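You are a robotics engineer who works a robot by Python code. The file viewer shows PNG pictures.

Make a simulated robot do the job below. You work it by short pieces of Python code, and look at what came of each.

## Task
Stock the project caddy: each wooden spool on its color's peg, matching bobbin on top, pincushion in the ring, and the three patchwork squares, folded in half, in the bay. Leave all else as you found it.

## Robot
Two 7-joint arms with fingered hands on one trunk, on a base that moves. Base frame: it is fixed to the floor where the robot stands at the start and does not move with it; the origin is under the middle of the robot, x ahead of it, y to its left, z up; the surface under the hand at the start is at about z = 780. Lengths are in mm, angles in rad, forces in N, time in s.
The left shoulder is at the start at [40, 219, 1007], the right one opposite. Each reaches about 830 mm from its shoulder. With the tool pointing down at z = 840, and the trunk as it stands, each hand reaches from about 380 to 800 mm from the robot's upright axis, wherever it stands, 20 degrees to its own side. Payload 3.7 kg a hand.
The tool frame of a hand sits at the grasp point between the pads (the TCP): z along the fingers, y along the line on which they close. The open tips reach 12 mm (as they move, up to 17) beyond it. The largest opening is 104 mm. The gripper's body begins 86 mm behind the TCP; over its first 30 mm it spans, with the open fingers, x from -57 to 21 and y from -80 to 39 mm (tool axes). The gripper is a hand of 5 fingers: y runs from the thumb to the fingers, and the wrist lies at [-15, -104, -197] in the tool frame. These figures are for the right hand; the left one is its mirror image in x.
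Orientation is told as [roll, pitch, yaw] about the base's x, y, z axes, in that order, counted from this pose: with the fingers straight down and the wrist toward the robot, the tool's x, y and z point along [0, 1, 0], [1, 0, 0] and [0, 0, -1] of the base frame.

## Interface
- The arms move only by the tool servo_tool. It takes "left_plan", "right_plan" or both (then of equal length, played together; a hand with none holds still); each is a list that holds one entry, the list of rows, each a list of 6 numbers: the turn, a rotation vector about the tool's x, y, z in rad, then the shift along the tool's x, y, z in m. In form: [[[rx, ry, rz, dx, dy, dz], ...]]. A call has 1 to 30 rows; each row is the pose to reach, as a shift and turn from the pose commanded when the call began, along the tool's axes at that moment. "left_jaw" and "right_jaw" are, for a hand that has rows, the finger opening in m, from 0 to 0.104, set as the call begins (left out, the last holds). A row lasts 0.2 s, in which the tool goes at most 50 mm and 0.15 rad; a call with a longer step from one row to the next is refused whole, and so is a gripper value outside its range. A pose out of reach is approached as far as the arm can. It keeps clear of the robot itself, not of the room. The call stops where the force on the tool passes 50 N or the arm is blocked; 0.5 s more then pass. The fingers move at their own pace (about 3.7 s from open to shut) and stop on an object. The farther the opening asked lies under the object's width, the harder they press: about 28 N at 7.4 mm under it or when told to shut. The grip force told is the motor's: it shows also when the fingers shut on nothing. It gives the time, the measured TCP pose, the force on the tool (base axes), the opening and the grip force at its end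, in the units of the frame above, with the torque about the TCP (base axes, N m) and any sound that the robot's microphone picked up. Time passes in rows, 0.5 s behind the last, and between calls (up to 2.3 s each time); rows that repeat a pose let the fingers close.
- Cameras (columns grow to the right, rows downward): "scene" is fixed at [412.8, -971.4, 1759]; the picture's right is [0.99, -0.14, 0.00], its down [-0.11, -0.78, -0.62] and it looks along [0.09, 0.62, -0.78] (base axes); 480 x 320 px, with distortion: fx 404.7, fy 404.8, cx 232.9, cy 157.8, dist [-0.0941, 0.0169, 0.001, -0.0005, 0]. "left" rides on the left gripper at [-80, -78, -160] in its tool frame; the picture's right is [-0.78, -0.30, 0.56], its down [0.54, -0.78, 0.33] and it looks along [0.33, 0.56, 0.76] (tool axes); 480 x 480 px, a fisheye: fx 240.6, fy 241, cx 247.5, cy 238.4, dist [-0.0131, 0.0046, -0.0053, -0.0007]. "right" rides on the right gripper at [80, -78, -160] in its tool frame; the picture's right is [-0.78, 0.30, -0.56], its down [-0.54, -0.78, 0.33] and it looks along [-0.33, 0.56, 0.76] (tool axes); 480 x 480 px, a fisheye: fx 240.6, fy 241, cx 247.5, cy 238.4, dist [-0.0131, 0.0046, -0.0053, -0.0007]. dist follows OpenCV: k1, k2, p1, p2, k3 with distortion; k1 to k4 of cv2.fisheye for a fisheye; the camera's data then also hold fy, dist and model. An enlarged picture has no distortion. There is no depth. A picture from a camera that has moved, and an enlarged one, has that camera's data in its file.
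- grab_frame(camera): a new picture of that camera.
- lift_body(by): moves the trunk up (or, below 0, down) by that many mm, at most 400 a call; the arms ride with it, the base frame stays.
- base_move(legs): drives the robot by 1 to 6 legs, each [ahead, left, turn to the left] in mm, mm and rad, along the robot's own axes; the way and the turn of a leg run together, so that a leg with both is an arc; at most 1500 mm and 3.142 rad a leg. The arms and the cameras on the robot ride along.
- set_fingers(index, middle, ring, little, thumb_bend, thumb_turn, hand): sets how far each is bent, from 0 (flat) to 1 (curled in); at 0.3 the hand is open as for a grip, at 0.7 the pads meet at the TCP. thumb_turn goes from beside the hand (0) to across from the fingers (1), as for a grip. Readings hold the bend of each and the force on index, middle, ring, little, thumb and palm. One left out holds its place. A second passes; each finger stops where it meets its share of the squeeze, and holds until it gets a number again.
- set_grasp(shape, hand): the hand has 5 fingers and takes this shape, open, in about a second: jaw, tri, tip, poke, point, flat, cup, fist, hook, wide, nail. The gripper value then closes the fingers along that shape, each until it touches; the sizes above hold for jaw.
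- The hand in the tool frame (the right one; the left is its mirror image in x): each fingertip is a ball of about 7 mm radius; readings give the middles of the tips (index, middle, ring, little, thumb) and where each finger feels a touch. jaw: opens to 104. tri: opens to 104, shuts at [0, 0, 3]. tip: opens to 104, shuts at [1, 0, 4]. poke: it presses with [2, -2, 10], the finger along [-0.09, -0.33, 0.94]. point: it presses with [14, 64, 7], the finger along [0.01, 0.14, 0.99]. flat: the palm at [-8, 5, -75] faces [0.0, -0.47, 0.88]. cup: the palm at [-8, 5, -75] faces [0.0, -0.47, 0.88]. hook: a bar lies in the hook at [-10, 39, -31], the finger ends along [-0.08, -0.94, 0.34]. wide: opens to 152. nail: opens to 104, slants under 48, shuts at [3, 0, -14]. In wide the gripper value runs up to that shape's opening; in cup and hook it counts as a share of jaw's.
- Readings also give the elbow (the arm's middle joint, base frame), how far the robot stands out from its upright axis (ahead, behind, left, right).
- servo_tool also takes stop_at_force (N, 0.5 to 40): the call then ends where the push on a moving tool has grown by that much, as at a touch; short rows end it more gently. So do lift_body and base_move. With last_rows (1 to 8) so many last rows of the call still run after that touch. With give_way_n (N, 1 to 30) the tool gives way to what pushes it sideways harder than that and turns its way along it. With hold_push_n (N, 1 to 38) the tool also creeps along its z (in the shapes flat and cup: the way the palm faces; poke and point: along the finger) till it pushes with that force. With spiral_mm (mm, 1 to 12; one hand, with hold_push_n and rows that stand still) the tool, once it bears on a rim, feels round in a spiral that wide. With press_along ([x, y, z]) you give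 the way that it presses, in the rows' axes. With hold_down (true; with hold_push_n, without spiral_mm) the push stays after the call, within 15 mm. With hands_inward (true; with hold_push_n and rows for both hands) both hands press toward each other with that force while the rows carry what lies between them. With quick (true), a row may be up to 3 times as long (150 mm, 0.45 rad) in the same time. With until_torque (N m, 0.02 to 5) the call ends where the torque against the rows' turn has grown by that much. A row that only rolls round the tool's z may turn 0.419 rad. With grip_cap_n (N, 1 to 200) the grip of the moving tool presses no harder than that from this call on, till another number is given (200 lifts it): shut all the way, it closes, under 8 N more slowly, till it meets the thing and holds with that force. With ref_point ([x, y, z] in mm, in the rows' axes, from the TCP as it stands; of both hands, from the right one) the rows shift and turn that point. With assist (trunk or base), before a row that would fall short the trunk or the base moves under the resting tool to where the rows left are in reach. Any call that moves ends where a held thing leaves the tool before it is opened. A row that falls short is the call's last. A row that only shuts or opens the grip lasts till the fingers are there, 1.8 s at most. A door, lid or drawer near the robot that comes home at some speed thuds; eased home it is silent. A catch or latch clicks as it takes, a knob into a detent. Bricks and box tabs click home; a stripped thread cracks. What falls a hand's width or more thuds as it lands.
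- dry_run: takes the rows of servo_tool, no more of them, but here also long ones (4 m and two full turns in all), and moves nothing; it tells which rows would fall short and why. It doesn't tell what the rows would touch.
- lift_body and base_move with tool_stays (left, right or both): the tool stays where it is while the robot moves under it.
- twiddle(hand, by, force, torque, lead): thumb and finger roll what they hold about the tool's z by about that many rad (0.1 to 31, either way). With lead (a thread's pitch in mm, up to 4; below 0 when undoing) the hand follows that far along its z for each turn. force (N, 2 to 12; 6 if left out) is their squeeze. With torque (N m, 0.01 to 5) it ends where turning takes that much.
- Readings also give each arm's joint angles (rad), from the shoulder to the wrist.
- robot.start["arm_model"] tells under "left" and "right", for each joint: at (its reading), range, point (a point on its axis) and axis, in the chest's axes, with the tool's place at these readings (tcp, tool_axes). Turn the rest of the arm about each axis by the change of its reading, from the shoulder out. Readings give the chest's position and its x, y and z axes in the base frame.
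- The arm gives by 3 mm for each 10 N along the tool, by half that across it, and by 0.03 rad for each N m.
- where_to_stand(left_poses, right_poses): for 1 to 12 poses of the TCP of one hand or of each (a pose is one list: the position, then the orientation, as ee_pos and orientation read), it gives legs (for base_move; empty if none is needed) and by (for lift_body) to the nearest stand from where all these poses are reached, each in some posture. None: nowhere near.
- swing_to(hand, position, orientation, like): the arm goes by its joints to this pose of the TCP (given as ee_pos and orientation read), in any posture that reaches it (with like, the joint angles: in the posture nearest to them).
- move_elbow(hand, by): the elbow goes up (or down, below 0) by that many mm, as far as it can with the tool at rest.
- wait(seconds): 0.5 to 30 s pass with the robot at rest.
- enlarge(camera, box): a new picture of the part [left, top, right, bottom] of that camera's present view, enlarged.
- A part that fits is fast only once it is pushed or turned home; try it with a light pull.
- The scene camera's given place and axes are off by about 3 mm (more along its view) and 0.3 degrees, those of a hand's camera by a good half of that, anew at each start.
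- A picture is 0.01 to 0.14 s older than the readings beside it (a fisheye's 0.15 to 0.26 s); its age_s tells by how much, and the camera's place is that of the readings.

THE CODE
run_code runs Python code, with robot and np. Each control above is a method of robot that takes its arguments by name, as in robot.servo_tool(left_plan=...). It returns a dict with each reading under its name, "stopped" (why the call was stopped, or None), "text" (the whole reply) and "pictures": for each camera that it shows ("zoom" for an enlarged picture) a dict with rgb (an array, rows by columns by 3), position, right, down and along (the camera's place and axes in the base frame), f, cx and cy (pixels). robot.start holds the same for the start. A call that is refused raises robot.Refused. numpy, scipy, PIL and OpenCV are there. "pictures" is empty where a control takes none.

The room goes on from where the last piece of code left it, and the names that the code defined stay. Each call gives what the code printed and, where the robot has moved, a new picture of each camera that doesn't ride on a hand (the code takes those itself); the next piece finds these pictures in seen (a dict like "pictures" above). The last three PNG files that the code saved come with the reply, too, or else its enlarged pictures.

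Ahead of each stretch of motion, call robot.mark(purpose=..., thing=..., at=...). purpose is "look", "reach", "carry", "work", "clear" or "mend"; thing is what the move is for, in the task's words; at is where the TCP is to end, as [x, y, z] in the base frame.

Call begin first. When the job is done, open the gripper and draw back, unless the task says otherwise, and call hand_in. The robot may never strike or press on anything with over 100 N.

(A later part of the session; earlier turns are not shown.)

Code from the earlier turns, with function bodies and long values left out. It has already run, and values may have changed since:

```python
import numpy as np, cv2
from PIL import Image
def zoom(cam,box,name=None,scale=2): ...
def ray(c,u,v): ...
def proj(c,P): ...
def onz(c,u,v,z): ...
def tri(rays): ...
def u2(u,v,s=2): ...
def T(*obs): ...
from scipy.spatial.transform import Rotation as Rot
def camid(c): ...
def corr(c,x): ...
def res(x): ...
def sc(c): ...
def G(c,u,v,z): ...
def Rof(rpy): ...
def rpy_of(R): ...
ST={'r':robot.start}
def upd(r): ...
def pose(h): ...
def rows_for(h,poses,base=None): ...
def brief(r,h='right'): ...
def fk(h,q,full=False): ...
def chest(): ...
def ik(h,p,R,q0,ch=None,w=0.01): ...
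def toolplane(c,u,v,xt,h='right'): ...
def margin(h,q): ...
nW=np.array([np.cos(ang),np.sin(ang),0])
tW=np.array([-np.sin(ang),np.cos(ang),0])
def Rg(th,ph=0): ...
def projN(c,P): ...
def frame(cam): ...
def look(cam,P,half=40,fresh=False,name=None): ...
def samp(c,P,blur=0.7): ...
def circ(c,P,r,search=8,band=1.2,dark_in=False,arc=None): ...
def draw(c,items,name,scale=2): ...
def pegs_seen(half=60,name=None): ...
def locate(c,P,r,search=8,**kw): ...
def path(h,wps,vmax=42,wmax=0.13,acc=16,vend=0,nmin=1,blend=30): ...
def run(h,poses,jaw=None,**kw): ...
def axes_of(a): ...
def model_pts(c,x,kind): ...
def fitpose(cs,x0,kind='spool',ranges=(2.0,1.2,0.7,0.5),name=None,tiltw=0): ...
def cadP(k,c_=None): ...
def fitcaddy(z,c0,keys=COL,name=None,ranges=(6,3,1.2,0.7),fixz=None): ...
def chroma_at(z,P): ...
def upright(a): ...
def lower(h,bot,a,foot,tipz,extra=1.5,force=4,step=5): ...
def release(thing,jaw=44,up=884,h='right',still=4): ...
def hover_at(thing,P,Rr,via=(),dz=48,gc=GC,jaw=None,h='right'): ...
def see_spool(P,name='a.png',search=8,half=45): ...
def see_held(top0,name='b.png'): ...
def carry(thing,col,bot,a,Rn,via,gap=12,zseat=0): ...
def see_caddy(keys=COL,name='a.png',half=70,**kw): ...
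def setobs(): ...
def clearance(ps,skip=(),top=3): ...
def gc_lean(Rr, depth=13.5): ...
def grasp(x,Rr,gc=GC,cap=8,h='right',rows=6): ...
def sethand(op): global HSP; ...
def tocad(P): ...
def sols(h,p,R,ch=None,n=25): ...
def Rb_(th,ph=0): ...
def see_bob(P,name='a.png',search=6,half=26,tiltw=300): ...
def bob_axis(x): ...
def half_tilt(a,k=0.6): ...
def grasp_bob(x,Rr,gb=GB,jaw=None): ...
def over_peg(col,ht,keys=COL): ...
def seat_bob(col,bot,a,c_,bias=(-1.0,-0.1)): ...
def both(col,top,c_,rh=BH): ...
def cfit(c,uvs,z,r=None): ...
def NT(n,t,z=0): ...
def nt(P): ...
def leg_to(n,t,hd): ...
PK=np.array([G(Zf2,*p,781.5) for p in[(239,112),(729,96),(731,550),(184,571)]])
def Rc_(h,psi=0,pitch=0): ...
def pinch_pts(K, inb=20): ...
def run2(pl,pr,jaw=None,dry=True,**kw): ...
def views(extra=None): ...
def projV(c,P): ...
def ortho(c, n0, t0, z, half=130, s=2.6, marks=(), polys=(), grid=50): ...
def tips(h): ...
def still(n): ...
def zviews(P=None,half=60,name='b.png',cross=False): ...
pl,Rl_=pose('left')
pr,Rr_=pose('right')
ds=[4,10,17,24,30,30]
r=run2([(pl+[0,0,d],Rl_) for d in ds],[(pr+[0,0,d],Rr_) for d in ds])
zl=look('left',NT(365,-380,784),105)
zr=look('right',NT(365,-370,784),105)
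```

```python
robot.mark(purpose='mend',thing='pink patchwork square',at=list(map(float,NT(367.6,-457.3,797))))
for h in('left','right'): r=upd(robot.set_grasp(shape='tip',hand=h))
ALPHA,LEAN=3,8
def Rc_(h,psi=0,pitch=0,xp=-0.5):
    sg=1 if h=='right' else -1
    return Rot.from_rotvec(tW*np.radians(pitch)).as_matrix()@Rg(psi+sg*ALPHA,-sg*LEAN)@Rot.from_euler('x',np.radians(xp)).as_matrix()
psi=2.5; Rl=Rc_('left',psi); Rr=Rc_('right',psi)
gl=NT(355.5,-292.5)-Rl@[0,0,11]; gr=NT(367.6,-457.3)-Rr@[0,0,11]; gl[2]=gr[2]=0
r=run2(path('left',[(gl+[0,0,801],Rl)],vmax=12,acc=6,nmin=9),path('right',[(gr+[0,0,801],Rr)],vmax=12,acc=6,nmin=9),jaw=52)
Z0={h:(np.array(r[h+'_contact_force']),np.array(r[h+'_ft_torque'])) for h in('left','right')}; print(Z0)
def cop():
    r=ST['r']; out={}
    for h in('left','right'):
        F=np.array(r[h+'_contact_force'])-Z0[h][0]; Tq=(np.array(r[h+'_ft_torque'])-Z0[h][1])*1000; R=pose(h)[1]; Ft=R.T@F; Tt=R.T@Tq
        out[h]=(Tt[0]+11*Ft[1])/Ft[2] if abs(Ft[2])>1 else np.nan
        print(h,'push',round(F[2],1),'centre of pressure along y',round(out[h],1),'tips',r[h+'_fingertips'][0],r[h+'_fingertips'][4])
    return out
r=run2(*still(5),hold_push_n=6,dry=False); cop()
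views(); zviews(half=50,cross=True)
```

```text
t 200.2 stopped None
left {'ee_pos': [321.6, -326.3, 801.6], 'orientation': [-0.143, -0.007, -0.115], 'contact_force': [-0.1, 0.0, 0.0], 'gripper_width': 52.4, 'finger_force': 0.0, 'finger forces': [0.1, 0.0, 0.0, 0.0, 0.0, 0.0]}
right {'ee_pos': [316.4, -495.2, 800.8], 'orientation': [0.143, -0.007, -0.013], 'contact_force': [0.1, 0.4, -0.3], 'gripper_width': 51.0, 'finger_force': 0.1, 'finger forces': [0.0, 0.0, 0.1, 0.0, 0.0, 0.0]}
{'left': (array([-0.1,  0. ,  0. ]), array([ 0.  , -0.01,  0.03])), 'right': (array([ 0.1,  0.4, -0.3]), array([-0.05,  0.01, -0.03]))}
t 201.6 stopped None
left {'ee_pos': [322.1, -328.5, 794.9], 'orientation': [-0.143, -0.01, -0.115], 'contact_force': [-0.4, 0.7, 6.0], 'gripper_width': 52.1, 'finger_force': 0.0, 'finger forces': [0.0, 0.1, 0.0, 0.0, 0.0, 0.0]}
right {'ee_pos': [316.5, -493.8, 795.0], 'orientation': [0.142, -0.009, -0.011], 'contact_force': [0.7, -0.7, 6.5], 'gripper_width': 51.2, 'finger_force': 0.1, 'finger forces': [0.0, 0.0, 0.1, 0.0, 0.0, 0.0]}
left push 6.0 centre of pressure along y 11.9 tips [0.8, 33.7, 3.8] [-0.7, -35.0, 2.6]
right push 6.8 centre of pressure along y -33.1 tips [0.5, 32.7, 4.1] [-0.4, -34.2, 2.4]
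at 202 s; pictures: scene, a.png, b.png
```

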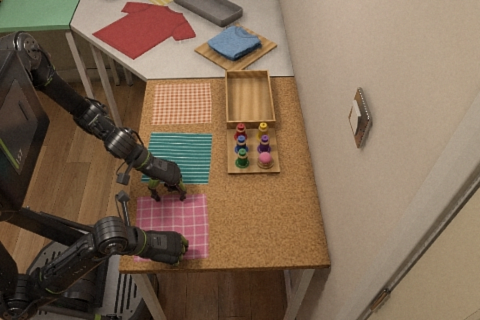

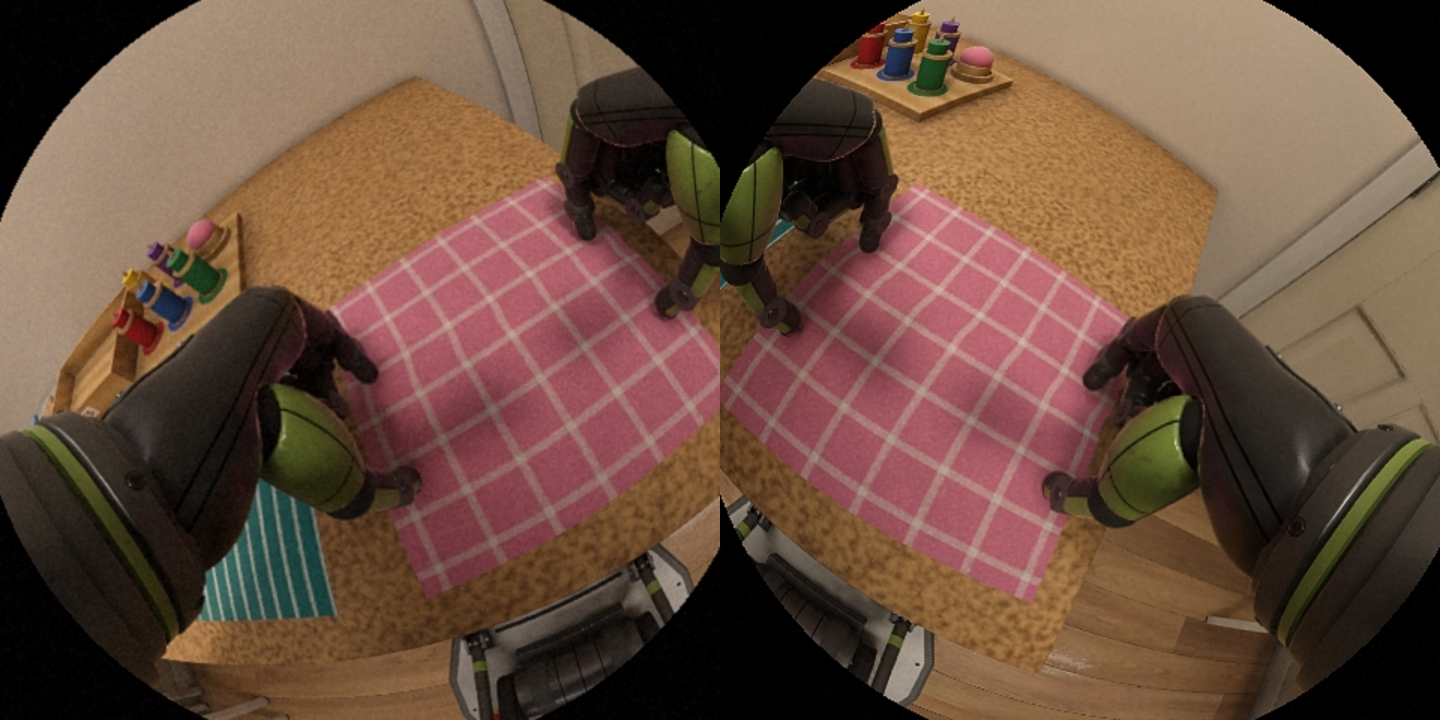

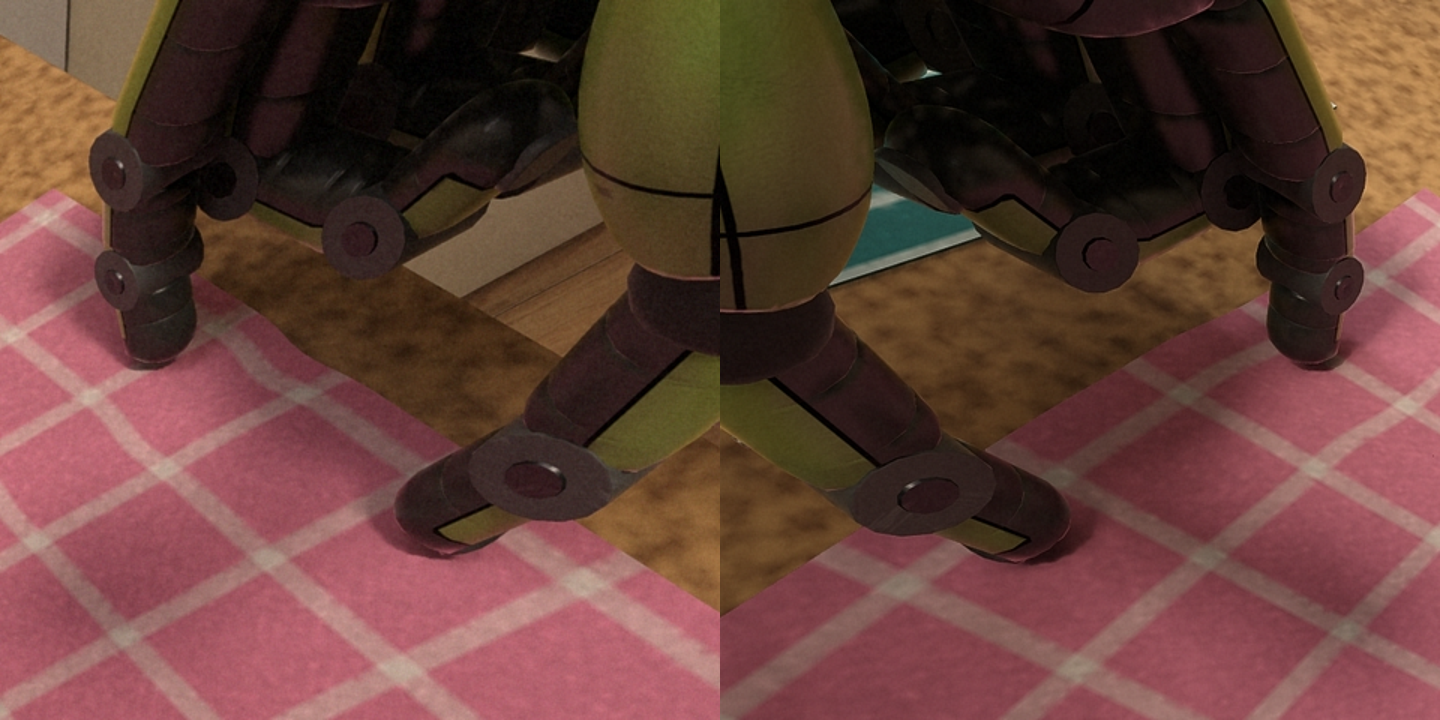

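```python
def tilt(h,deg,n):
    p,R=pose(h); Rn=R@Rot.from_euler('x',np.radians(deg)).as_matrix(); c=p+R@[0,0,11]; return [(c-Rn@[0,0,11],Rn)]*n
r=run2(tilt('left',-0.2,3),tilt('right',0.9,3),hold_push_n=10,dry=False); c=cop()
if all(abs(v)<26 for v in c.values()):
    r=run2(*still(3),jaw=32,hold_push_n=10,dry=False); cop()
views(); zviews(half=50,cross=True)
```

```text
t 202.7 stopped None
left {'ee_pos': [321.6, -328.7, 795.1], 'orientation': [-0.147, -0.011, -0.115], 'contact_force': [0.1, 1.5, 10.8], 'gripper_width': 52.9, 'finger_force': 0.2, 'finger forces': [0.0, 0.0, 0.0, 0.1, 0.6, 0.0]}
right {'ee_pos': [317.4, -493.5, 795.4], 'orientation': [0.135, -0.005, -0.01], 'contact_force': [-1.0, -1.2, 11.7], 'gripper_width': 51.5, 'finger_force': 0.2, 'finger forces': [0.0, 0.0, 0.1, 0.0, 0.1, 0.1]}
   > left_touch: [-, -, -, -, [6.1, -36.9, 11.3]]
left push 10.8 centre of pressure along y -34.5 tips [0.8, 33.7, 3.8] [0.3, -34.4, 3.3]
right push 12.0 centre of pressure along y -4.8 tips [0.3, 31.6, 3.6] [-0.8, -34.4, 3.7]
at 203 s; pictures: scene, a.png, b.png
```

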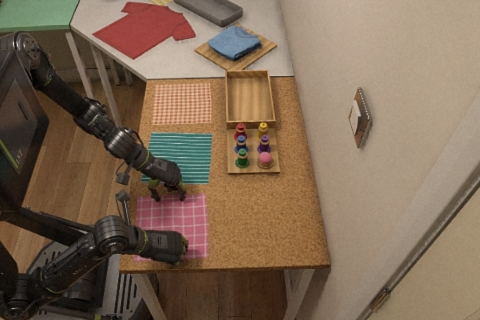

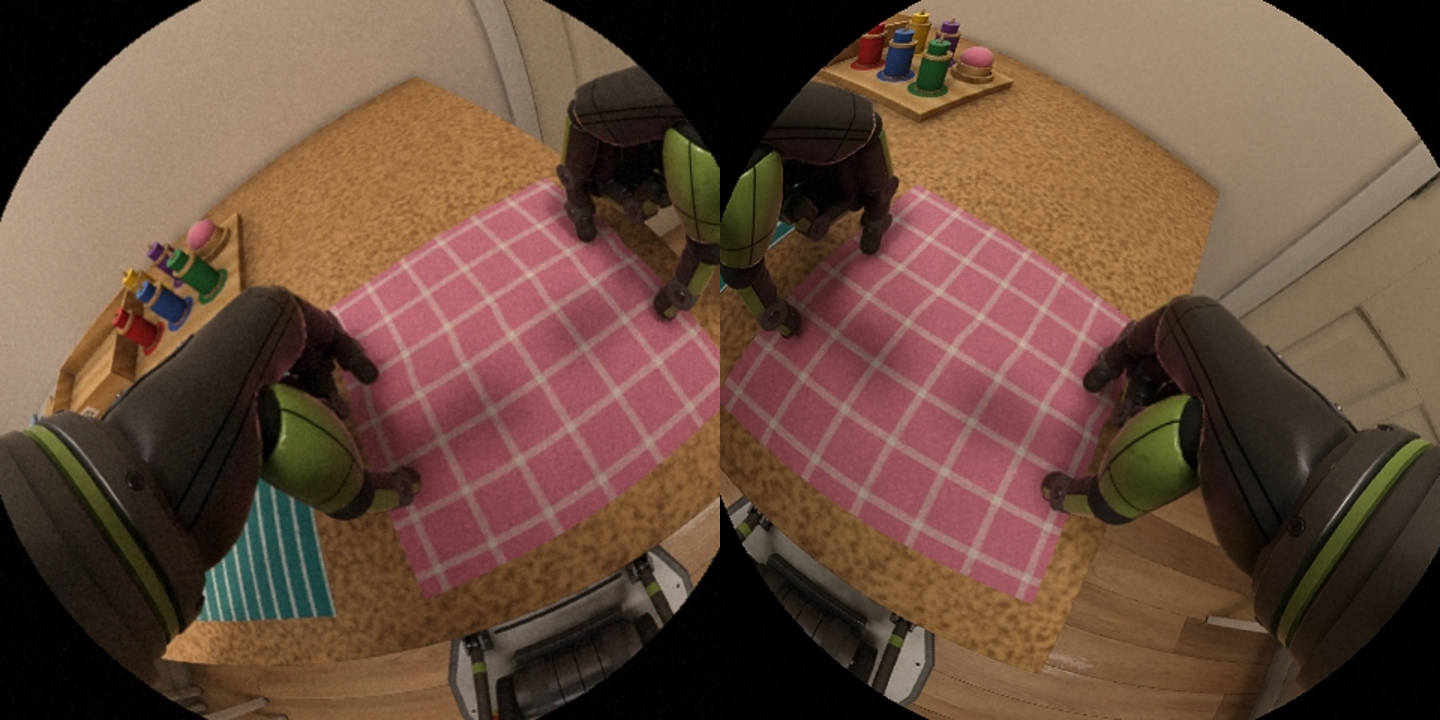

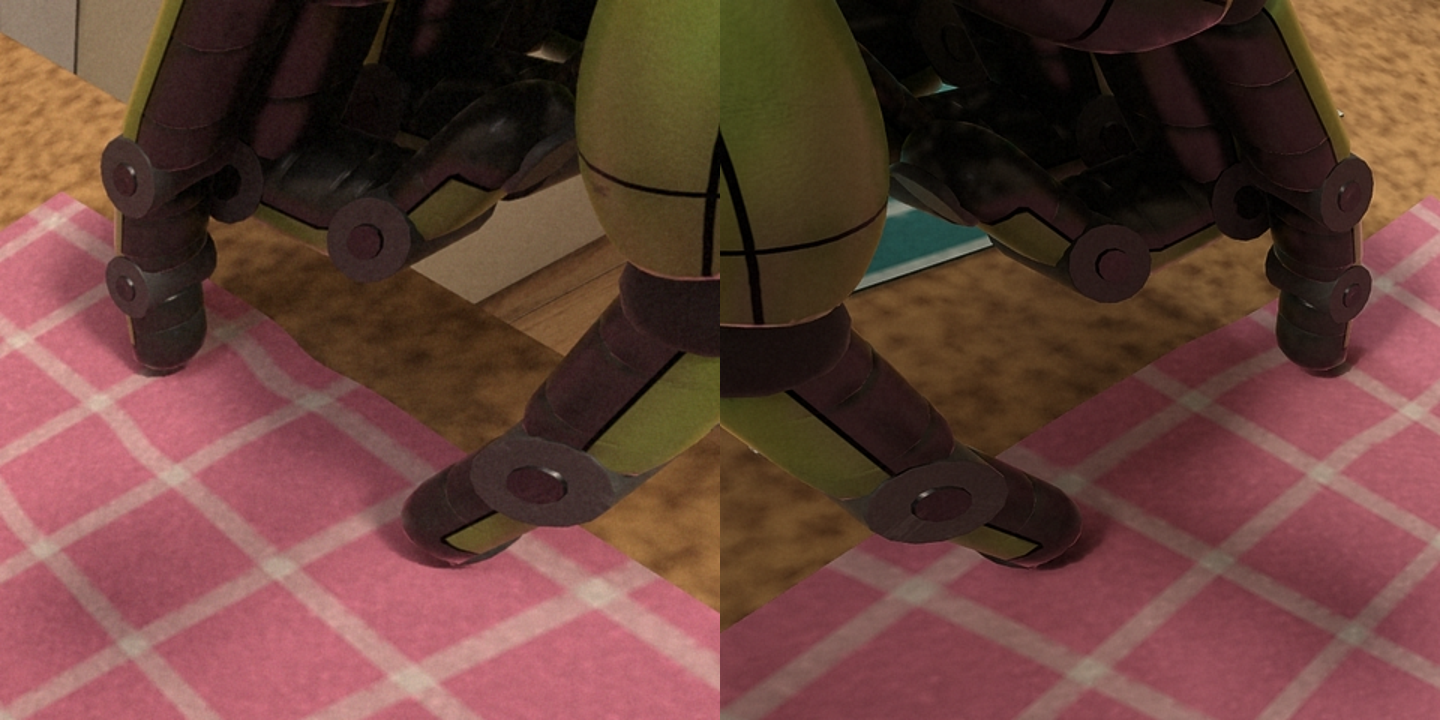

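```python
r=run2(tilt('left',0.6,2),tilt('right',0.1,2),hold_push_n=10,dry=False); c=cop()
if all(abs(v)<29 for v in c.values()):
    r=run2(*still(3),jaw=32,hold_push_n=10,dry=False); cop()
views(); zviews(half=50,cross=True)
```

```text
t 203.6 stopped None
left {'ee_pos': [321.9, -328.5, 794.9], 'orientation': [-0.14, -0.006, -0.115], 'contact_force': [0.0, 1.8, 8.3], 'gripper_width': 52.4, 'finger_force': 0.1, 'finger forces': [0.0, 0.0, 0.0, 0.0, 0.0, 0.1]}
right {'ee_pos': [316.8, -493.4, 794.9], 'orientation': [0.133, -0.009, -0.01], 'contact_force': [-1.8, -1.1, 8.2], 'gripper_width': 52.1, 'finger_force': 0.1, 'finger forces': [0.0, 0.0, 0.1, 0.0, 0.0, 0.1]}
left push 8.3 centre of pressure along y -5.9 tips [0.8, 33.7, 3.8] [0.3, -34.4, 3.3]
right push 8.5 centre of pressure along y 33.6 tips [-0.6, 32.2, 4.2] [-0.1, -34.6, 2.0]
at 204 s; pictures: scene, a.png, b.png
```

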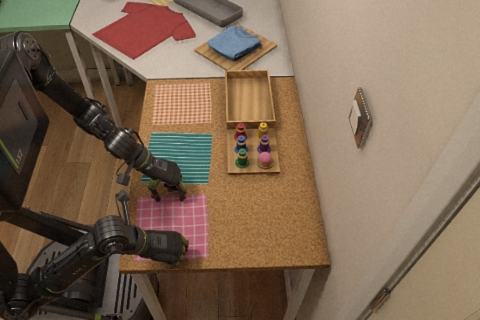

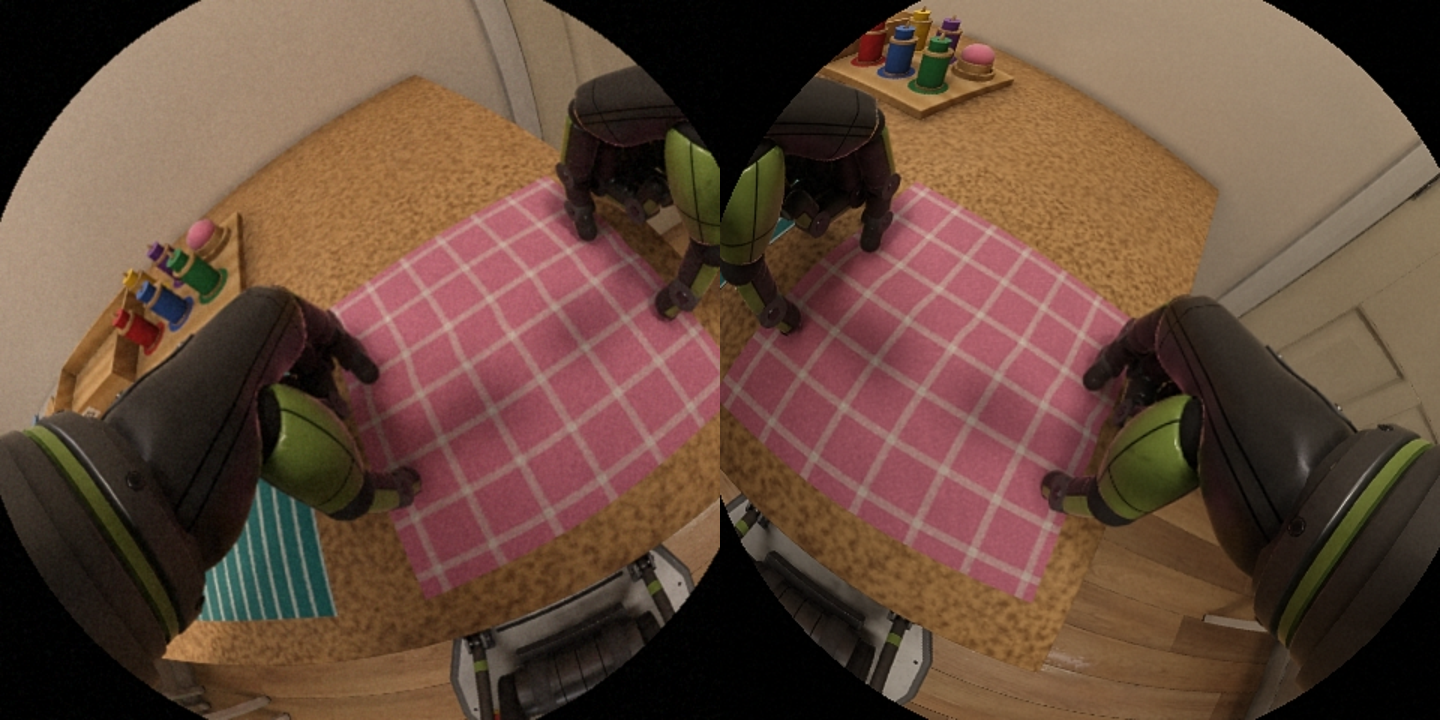

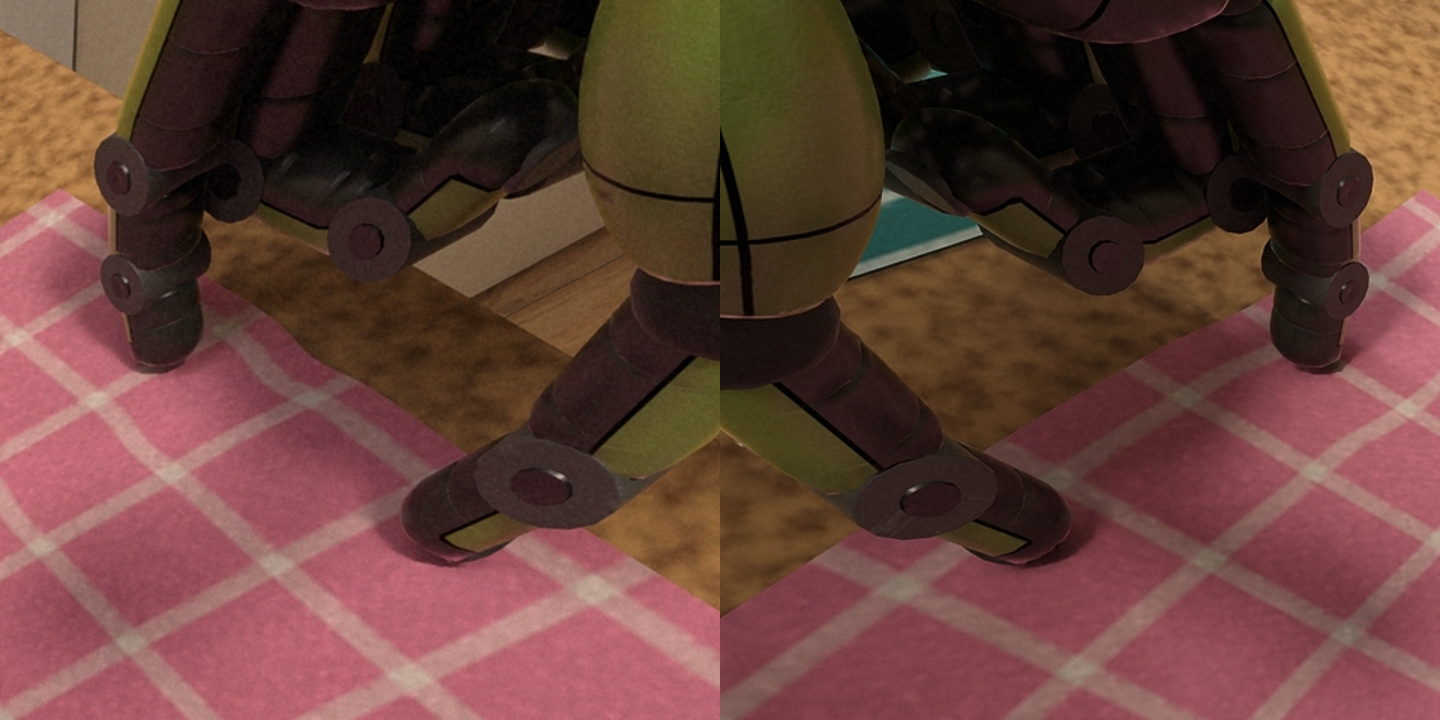

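```python
r=run2(*still(3),jaw=32,hold_push_n=10,dry=False); cop()
views(); zviews(half=50,cross=True)
```

```text
t 205.9 stopped None
left {'ee_pos': [321.2, -329.2, 792.9], 'orientation': [-0.147, -0.007, -0.117], 'contact_force': [-0.3, -0.4, 10.5], 'gripper_width': 14.8, 'finger_force': 1.6, 'finger forces': [0.0, 0.0, 0.0, 0.1, 0.1, 0.0]}
right {'ee_pos': [316.5, -492.9, 793.1], 'orientation': [0.138, 0.001, -0.01], 'contact_force': [-0.7, 0.5, 12.3], 'gripper_width': 15.1, 'finger_force': 2.1, 'finger forces': [0.0, 0.0, 0.0, 0.0, 0.1, 0.0]}
left push 10.5 centre of pressure along y -3.6 tips [-2.4, 4.1, 1.4] [-1.2, -10.9, 0.7]
right push 12.6 centre of pressure along y -3.3 tips [1.8, 7.0, 2.6] [0.9, -9.3, 1.0]
at 206 s; pictures: scene, a.png, b.png
```

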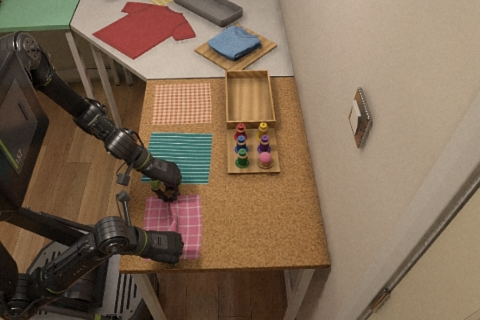

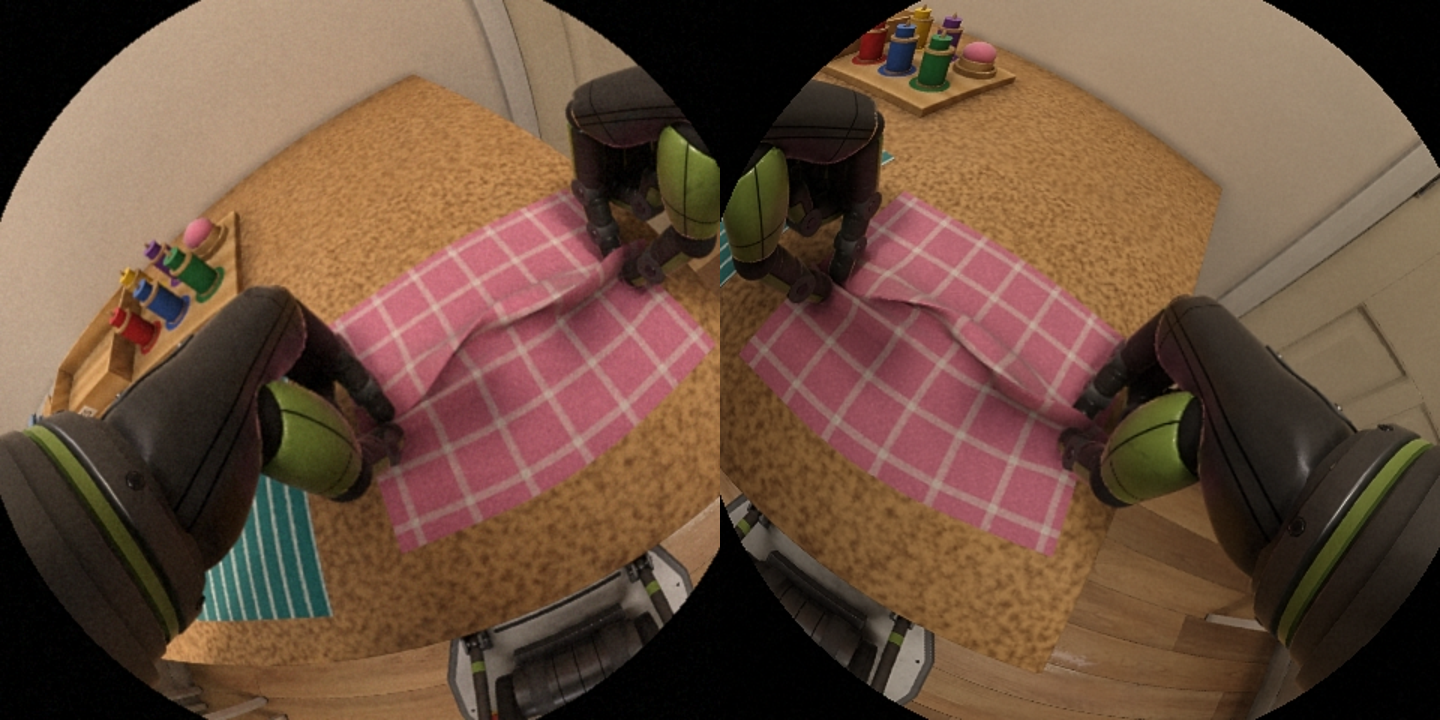

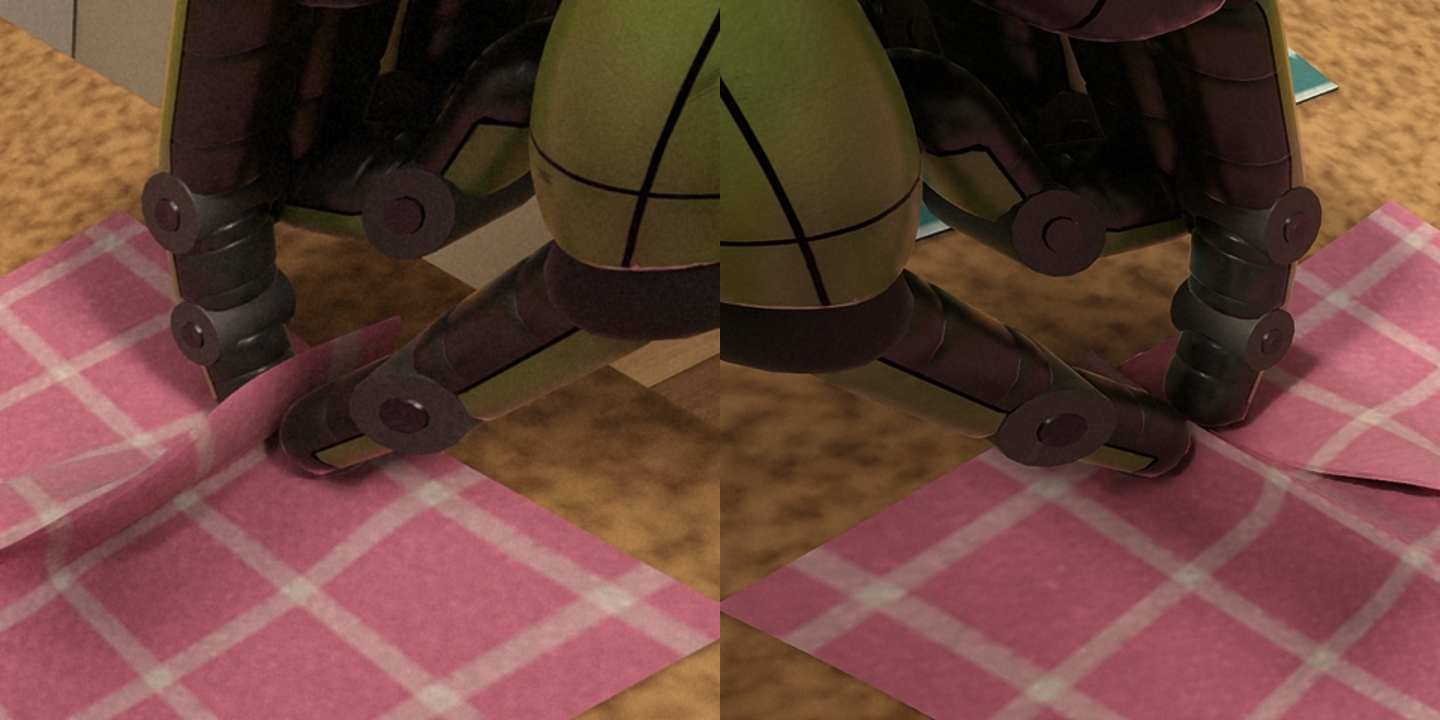

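```python
r=run2(*still(4),jaw=0,hold_push_n=6,grip_cap_n=20,dry=False); print(r['left_fingertips'],r['right_fingertips'])
robot.mark(purpose='work',thing='pink patchwork square',at=[316.,-493.,905.])
pl,Rl_=pose('left'); pr,Rr_=pose('right')
ds=[4,10,17,25,33,40,40]
r=run2([(pl+[0,0,d],Rl_) for d in ds],[(pr+[0,0,d],Rr_) for d in ds]); print(r['left_fingertips'],r['right_fingertips'])
views(); zviews(half=60,cross=True); Zs=look('scene',[324,-412,800],60,fresh=True,name='c.png')
```

```text
t 207.4 stopped None
left {'ee_pos': [321.5, -328.9, 794.6], 'orientation': [-0.145, -0.004, -0.117], 'contact_force': [-0.4, -0.5, 6.0], 'gripper_width': 5.6, 'finger_force': 19.7, 'finger forces': [0.0, 0.0, 0.2, 0.0, 0.0, 0.0]}
right {'ee_pos': [317.4, -492.9, 793.5], 'orientation': [0.138, 0.003, -0.01], 'contact_force': [-0.3, 0.9, 7.1], 'gripper_width': 8.4, 'finger_force': 20.1, 'finger forces': [0.0, 0.1, 0.0, 0.0, 0.1, 0.0]}
[[-1.6, 2.7, 1.8], [8.9, -1.9, -58.7], [24.7, -5.3, -65.3], [37.2, -4.6, -71.3], [-1.2, -10.2, 2.0]] [[2.0, 6.0, 1.7], [-9.1, -2.3, -59.0], [-25.3, -3.8, -65.1], [-37.6, -6.3, -69.6], [0.9, -9.3, 1.0]]
t 209.7 stopped None
left {'ee_pos': [321.7, -328.7, 830.6], 'orientation': [-0.141, 0.0, -0.117], 'contact_force': [0.2, -0.3, -0.3], 'gripper_width': 5.3, 'finger_force': 20.3, 'finger forces': [0.0, 0.1, 0.1, 0.0, 0.0, 0.0]}
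right {'ee_pos': [317.1, -493.2, 829.7], 'orientation': [0.138, 0.009, -0.009], 'contact_force': [0.2, 0.3, -0.5], 'gripper_width': 5.6, 'finger_force': 19.6, 'finger forces': [0.0, 0.0, 0.1, 0.0, 0.0, 0.0]}
[[-1.6, 2.7, 1.8], [8.9, -1.9, -58.7], [24.7, -5.3, -65.3], [37.2, -4.6, -71.3], [-1.2, -10.2, 2.0]] [[2.7, 6.0, 3.3], [-9.1, -2.3, -59.0], [-25.3, -3.8, -65.1], [-37.6, -6.3, -69.6], [1.3, -8.3, 2.5]]
at 214 s; pictures: scene, a.png, b.png, c.png
```

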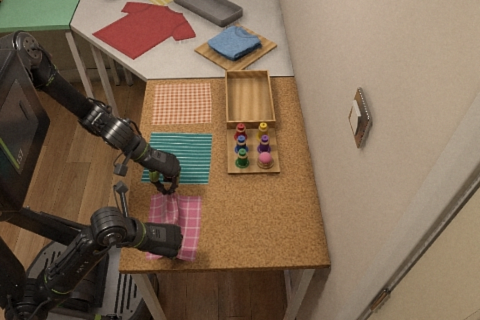

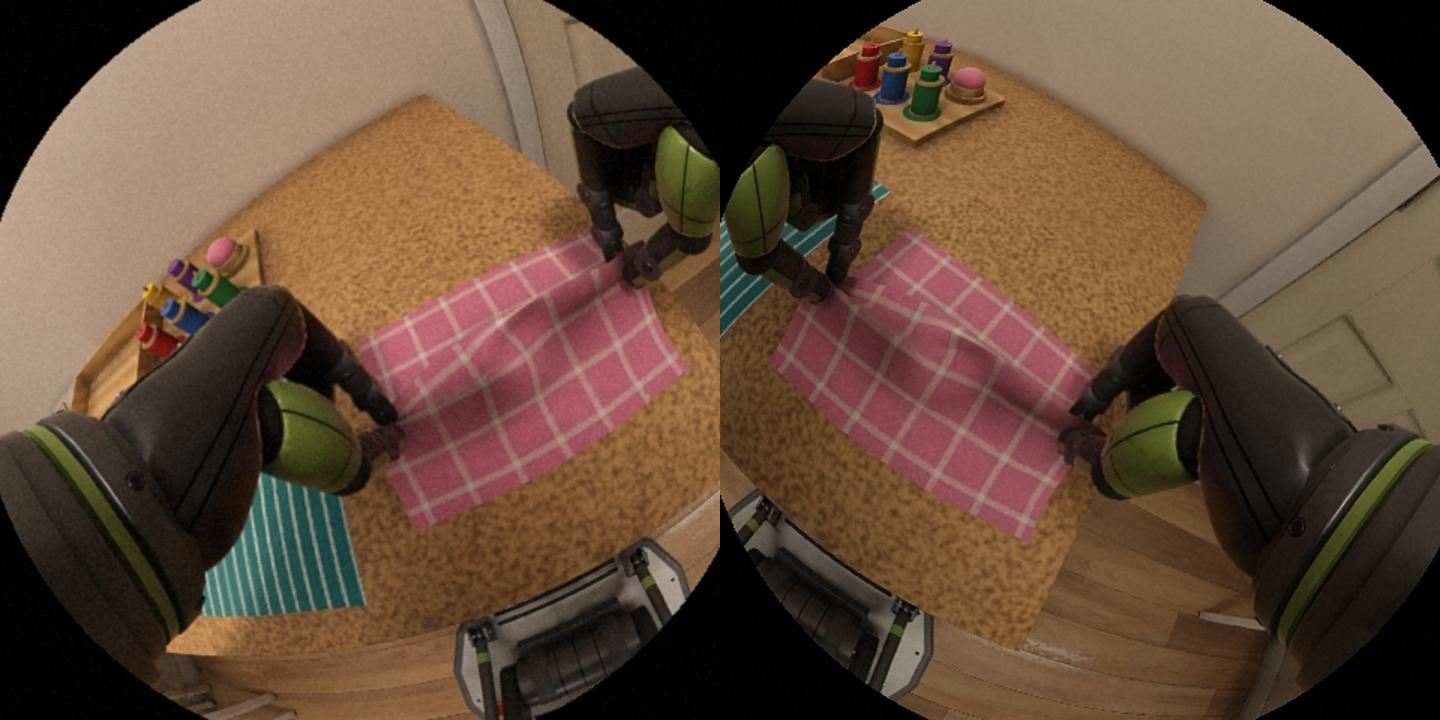

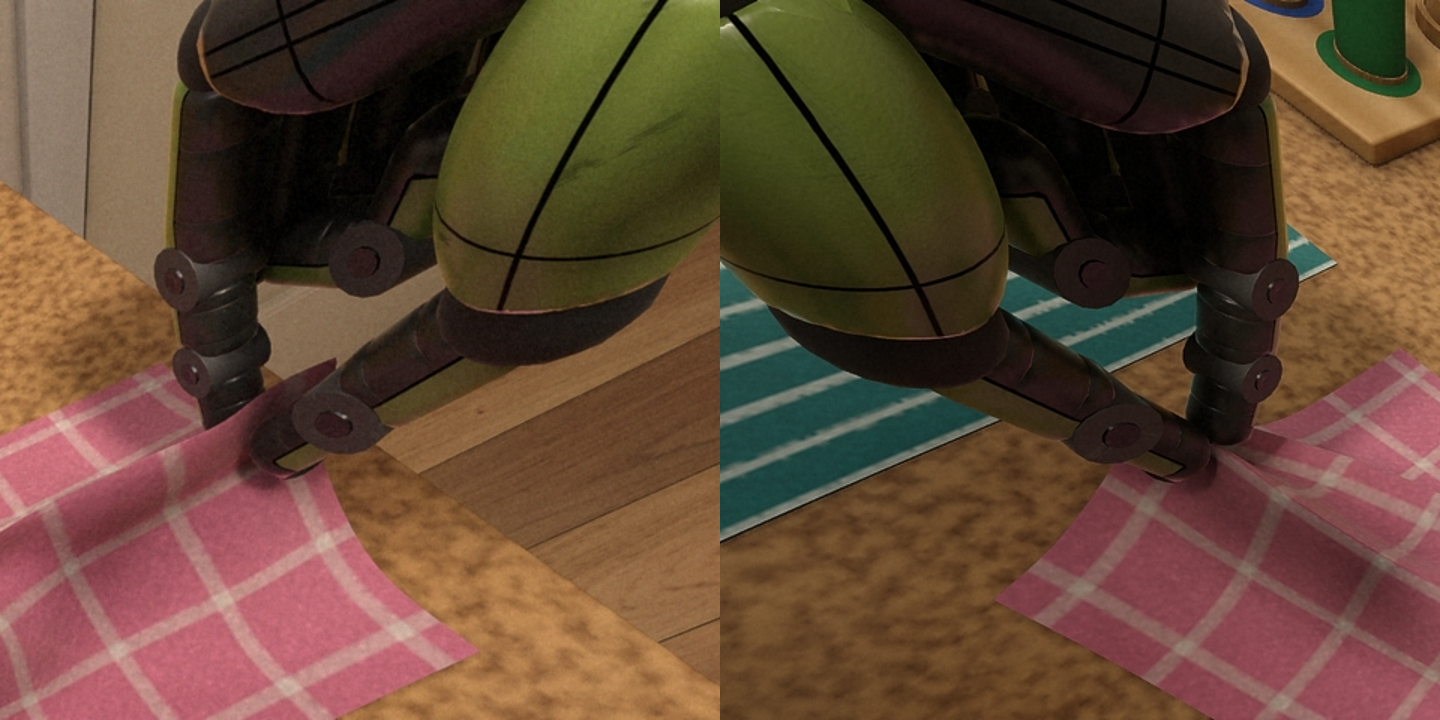

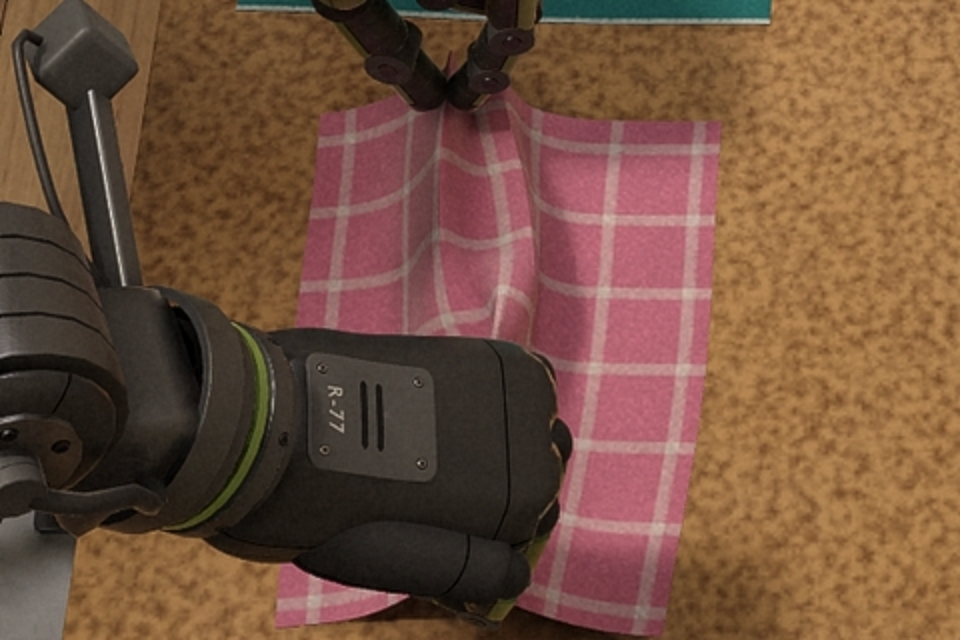

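```python
Zs=look('scene',pose('left')[0]+[0,-25,-25],30,name='c.png')
zviews(half=32,cross=True,name='a.png')
zviews(half=45,cross=False,name='b.png')
```

```text
at 220 s; pictures: c.png, a.png, b.png
```

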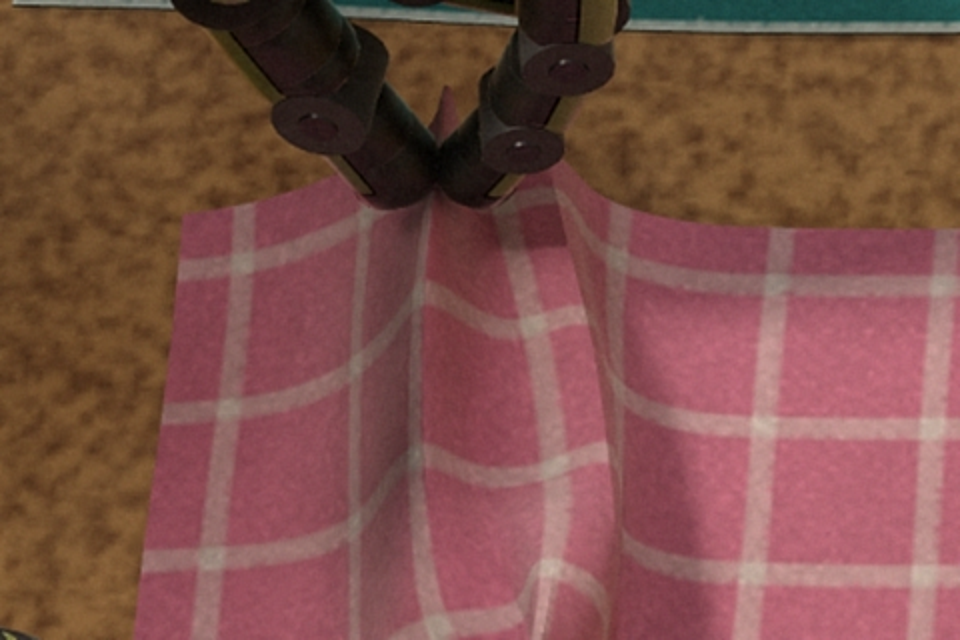

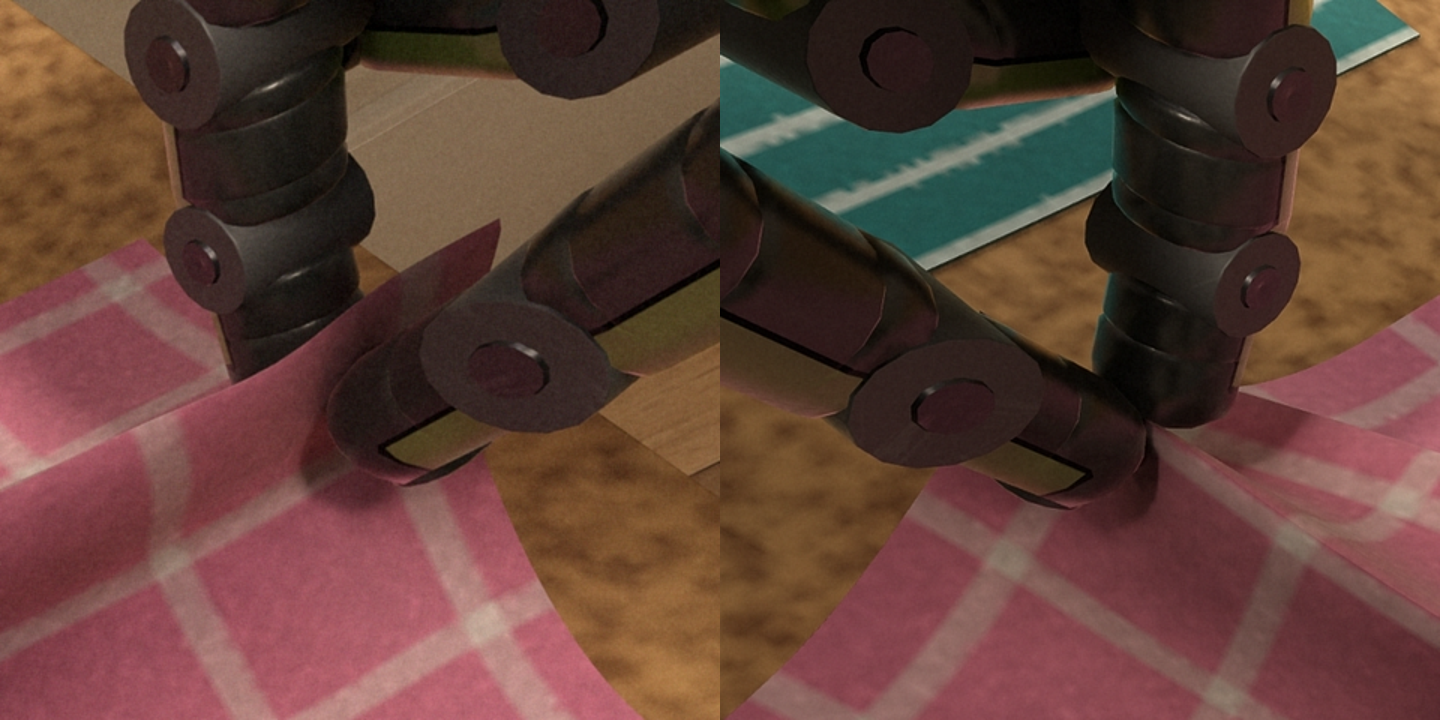

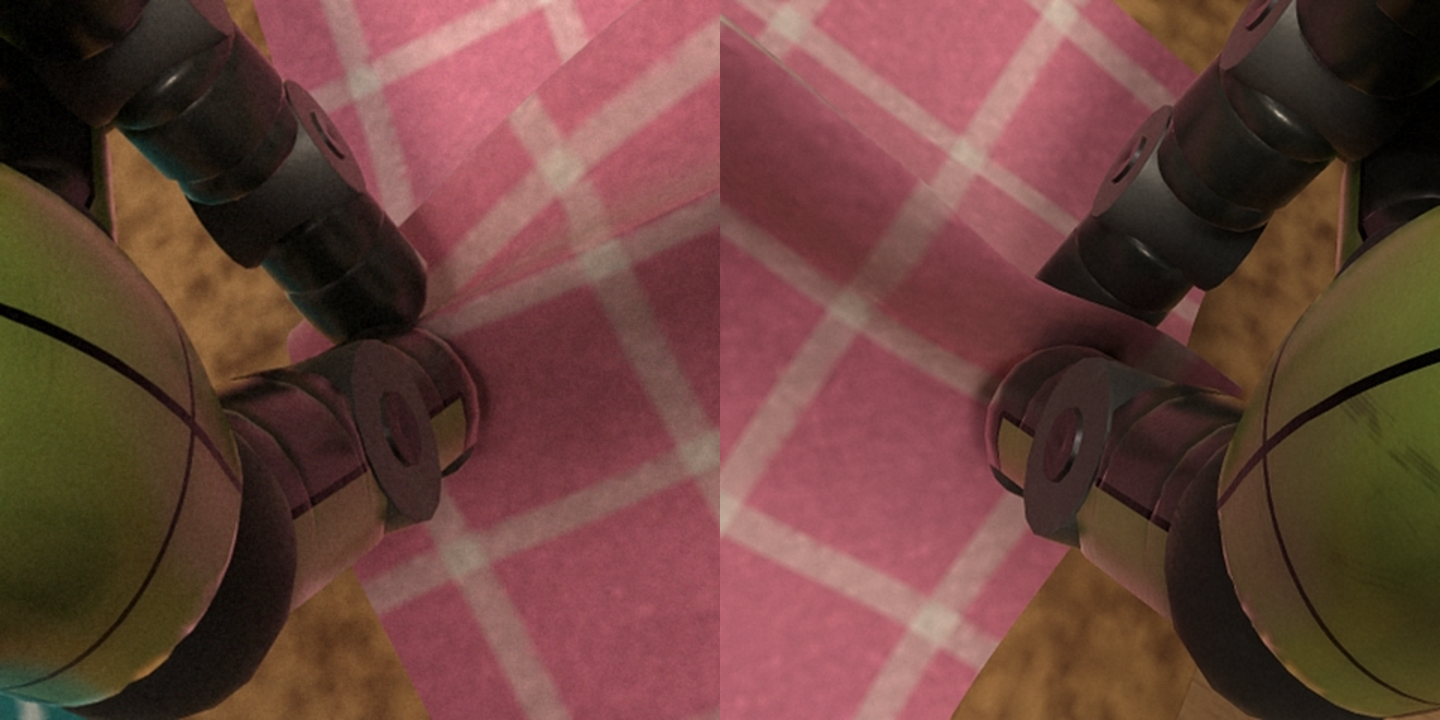

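```python
robot.mark(purpose='mend',thing='pink patchwork square',at=list(map(float,pose('left')[0]+6*nW)))
pl,Rl_=pose('left')
r=run('left',[(pl+nW*d,Rl_) for d in(0,0,2,4,6,6,6)],jaw=48); print(r['left_fingertips'])
views(); zviews(half=50,cross=True); Zs=look('scene',pose('left')[0]+[0,-45,-35],42,fresh=True,name='c.png')
```

```text
t 222.5 stopped None
left {'ee_pos': [328.1, -329.1, 830.6], 'orientation': [-0.141, 0.0, -0.117], 'contact_force': [0.0, 0.3, -0.1], 'gripper_width': 48.2, 'finger_force': 0.0, 'finger forces': [0.0, 0.0, 0.0, 0.0, 0.0, 0.0]}
[[0.3, 32.6, 4.3], [9.5, -2.6, -45.8], [25.3, -7.8, -55.7], [36.4, -7.3, -61.5], [-0.2, -32.8, 2.7]]
at 227 s; pictures: scene, a.png, b.png, c.png
```

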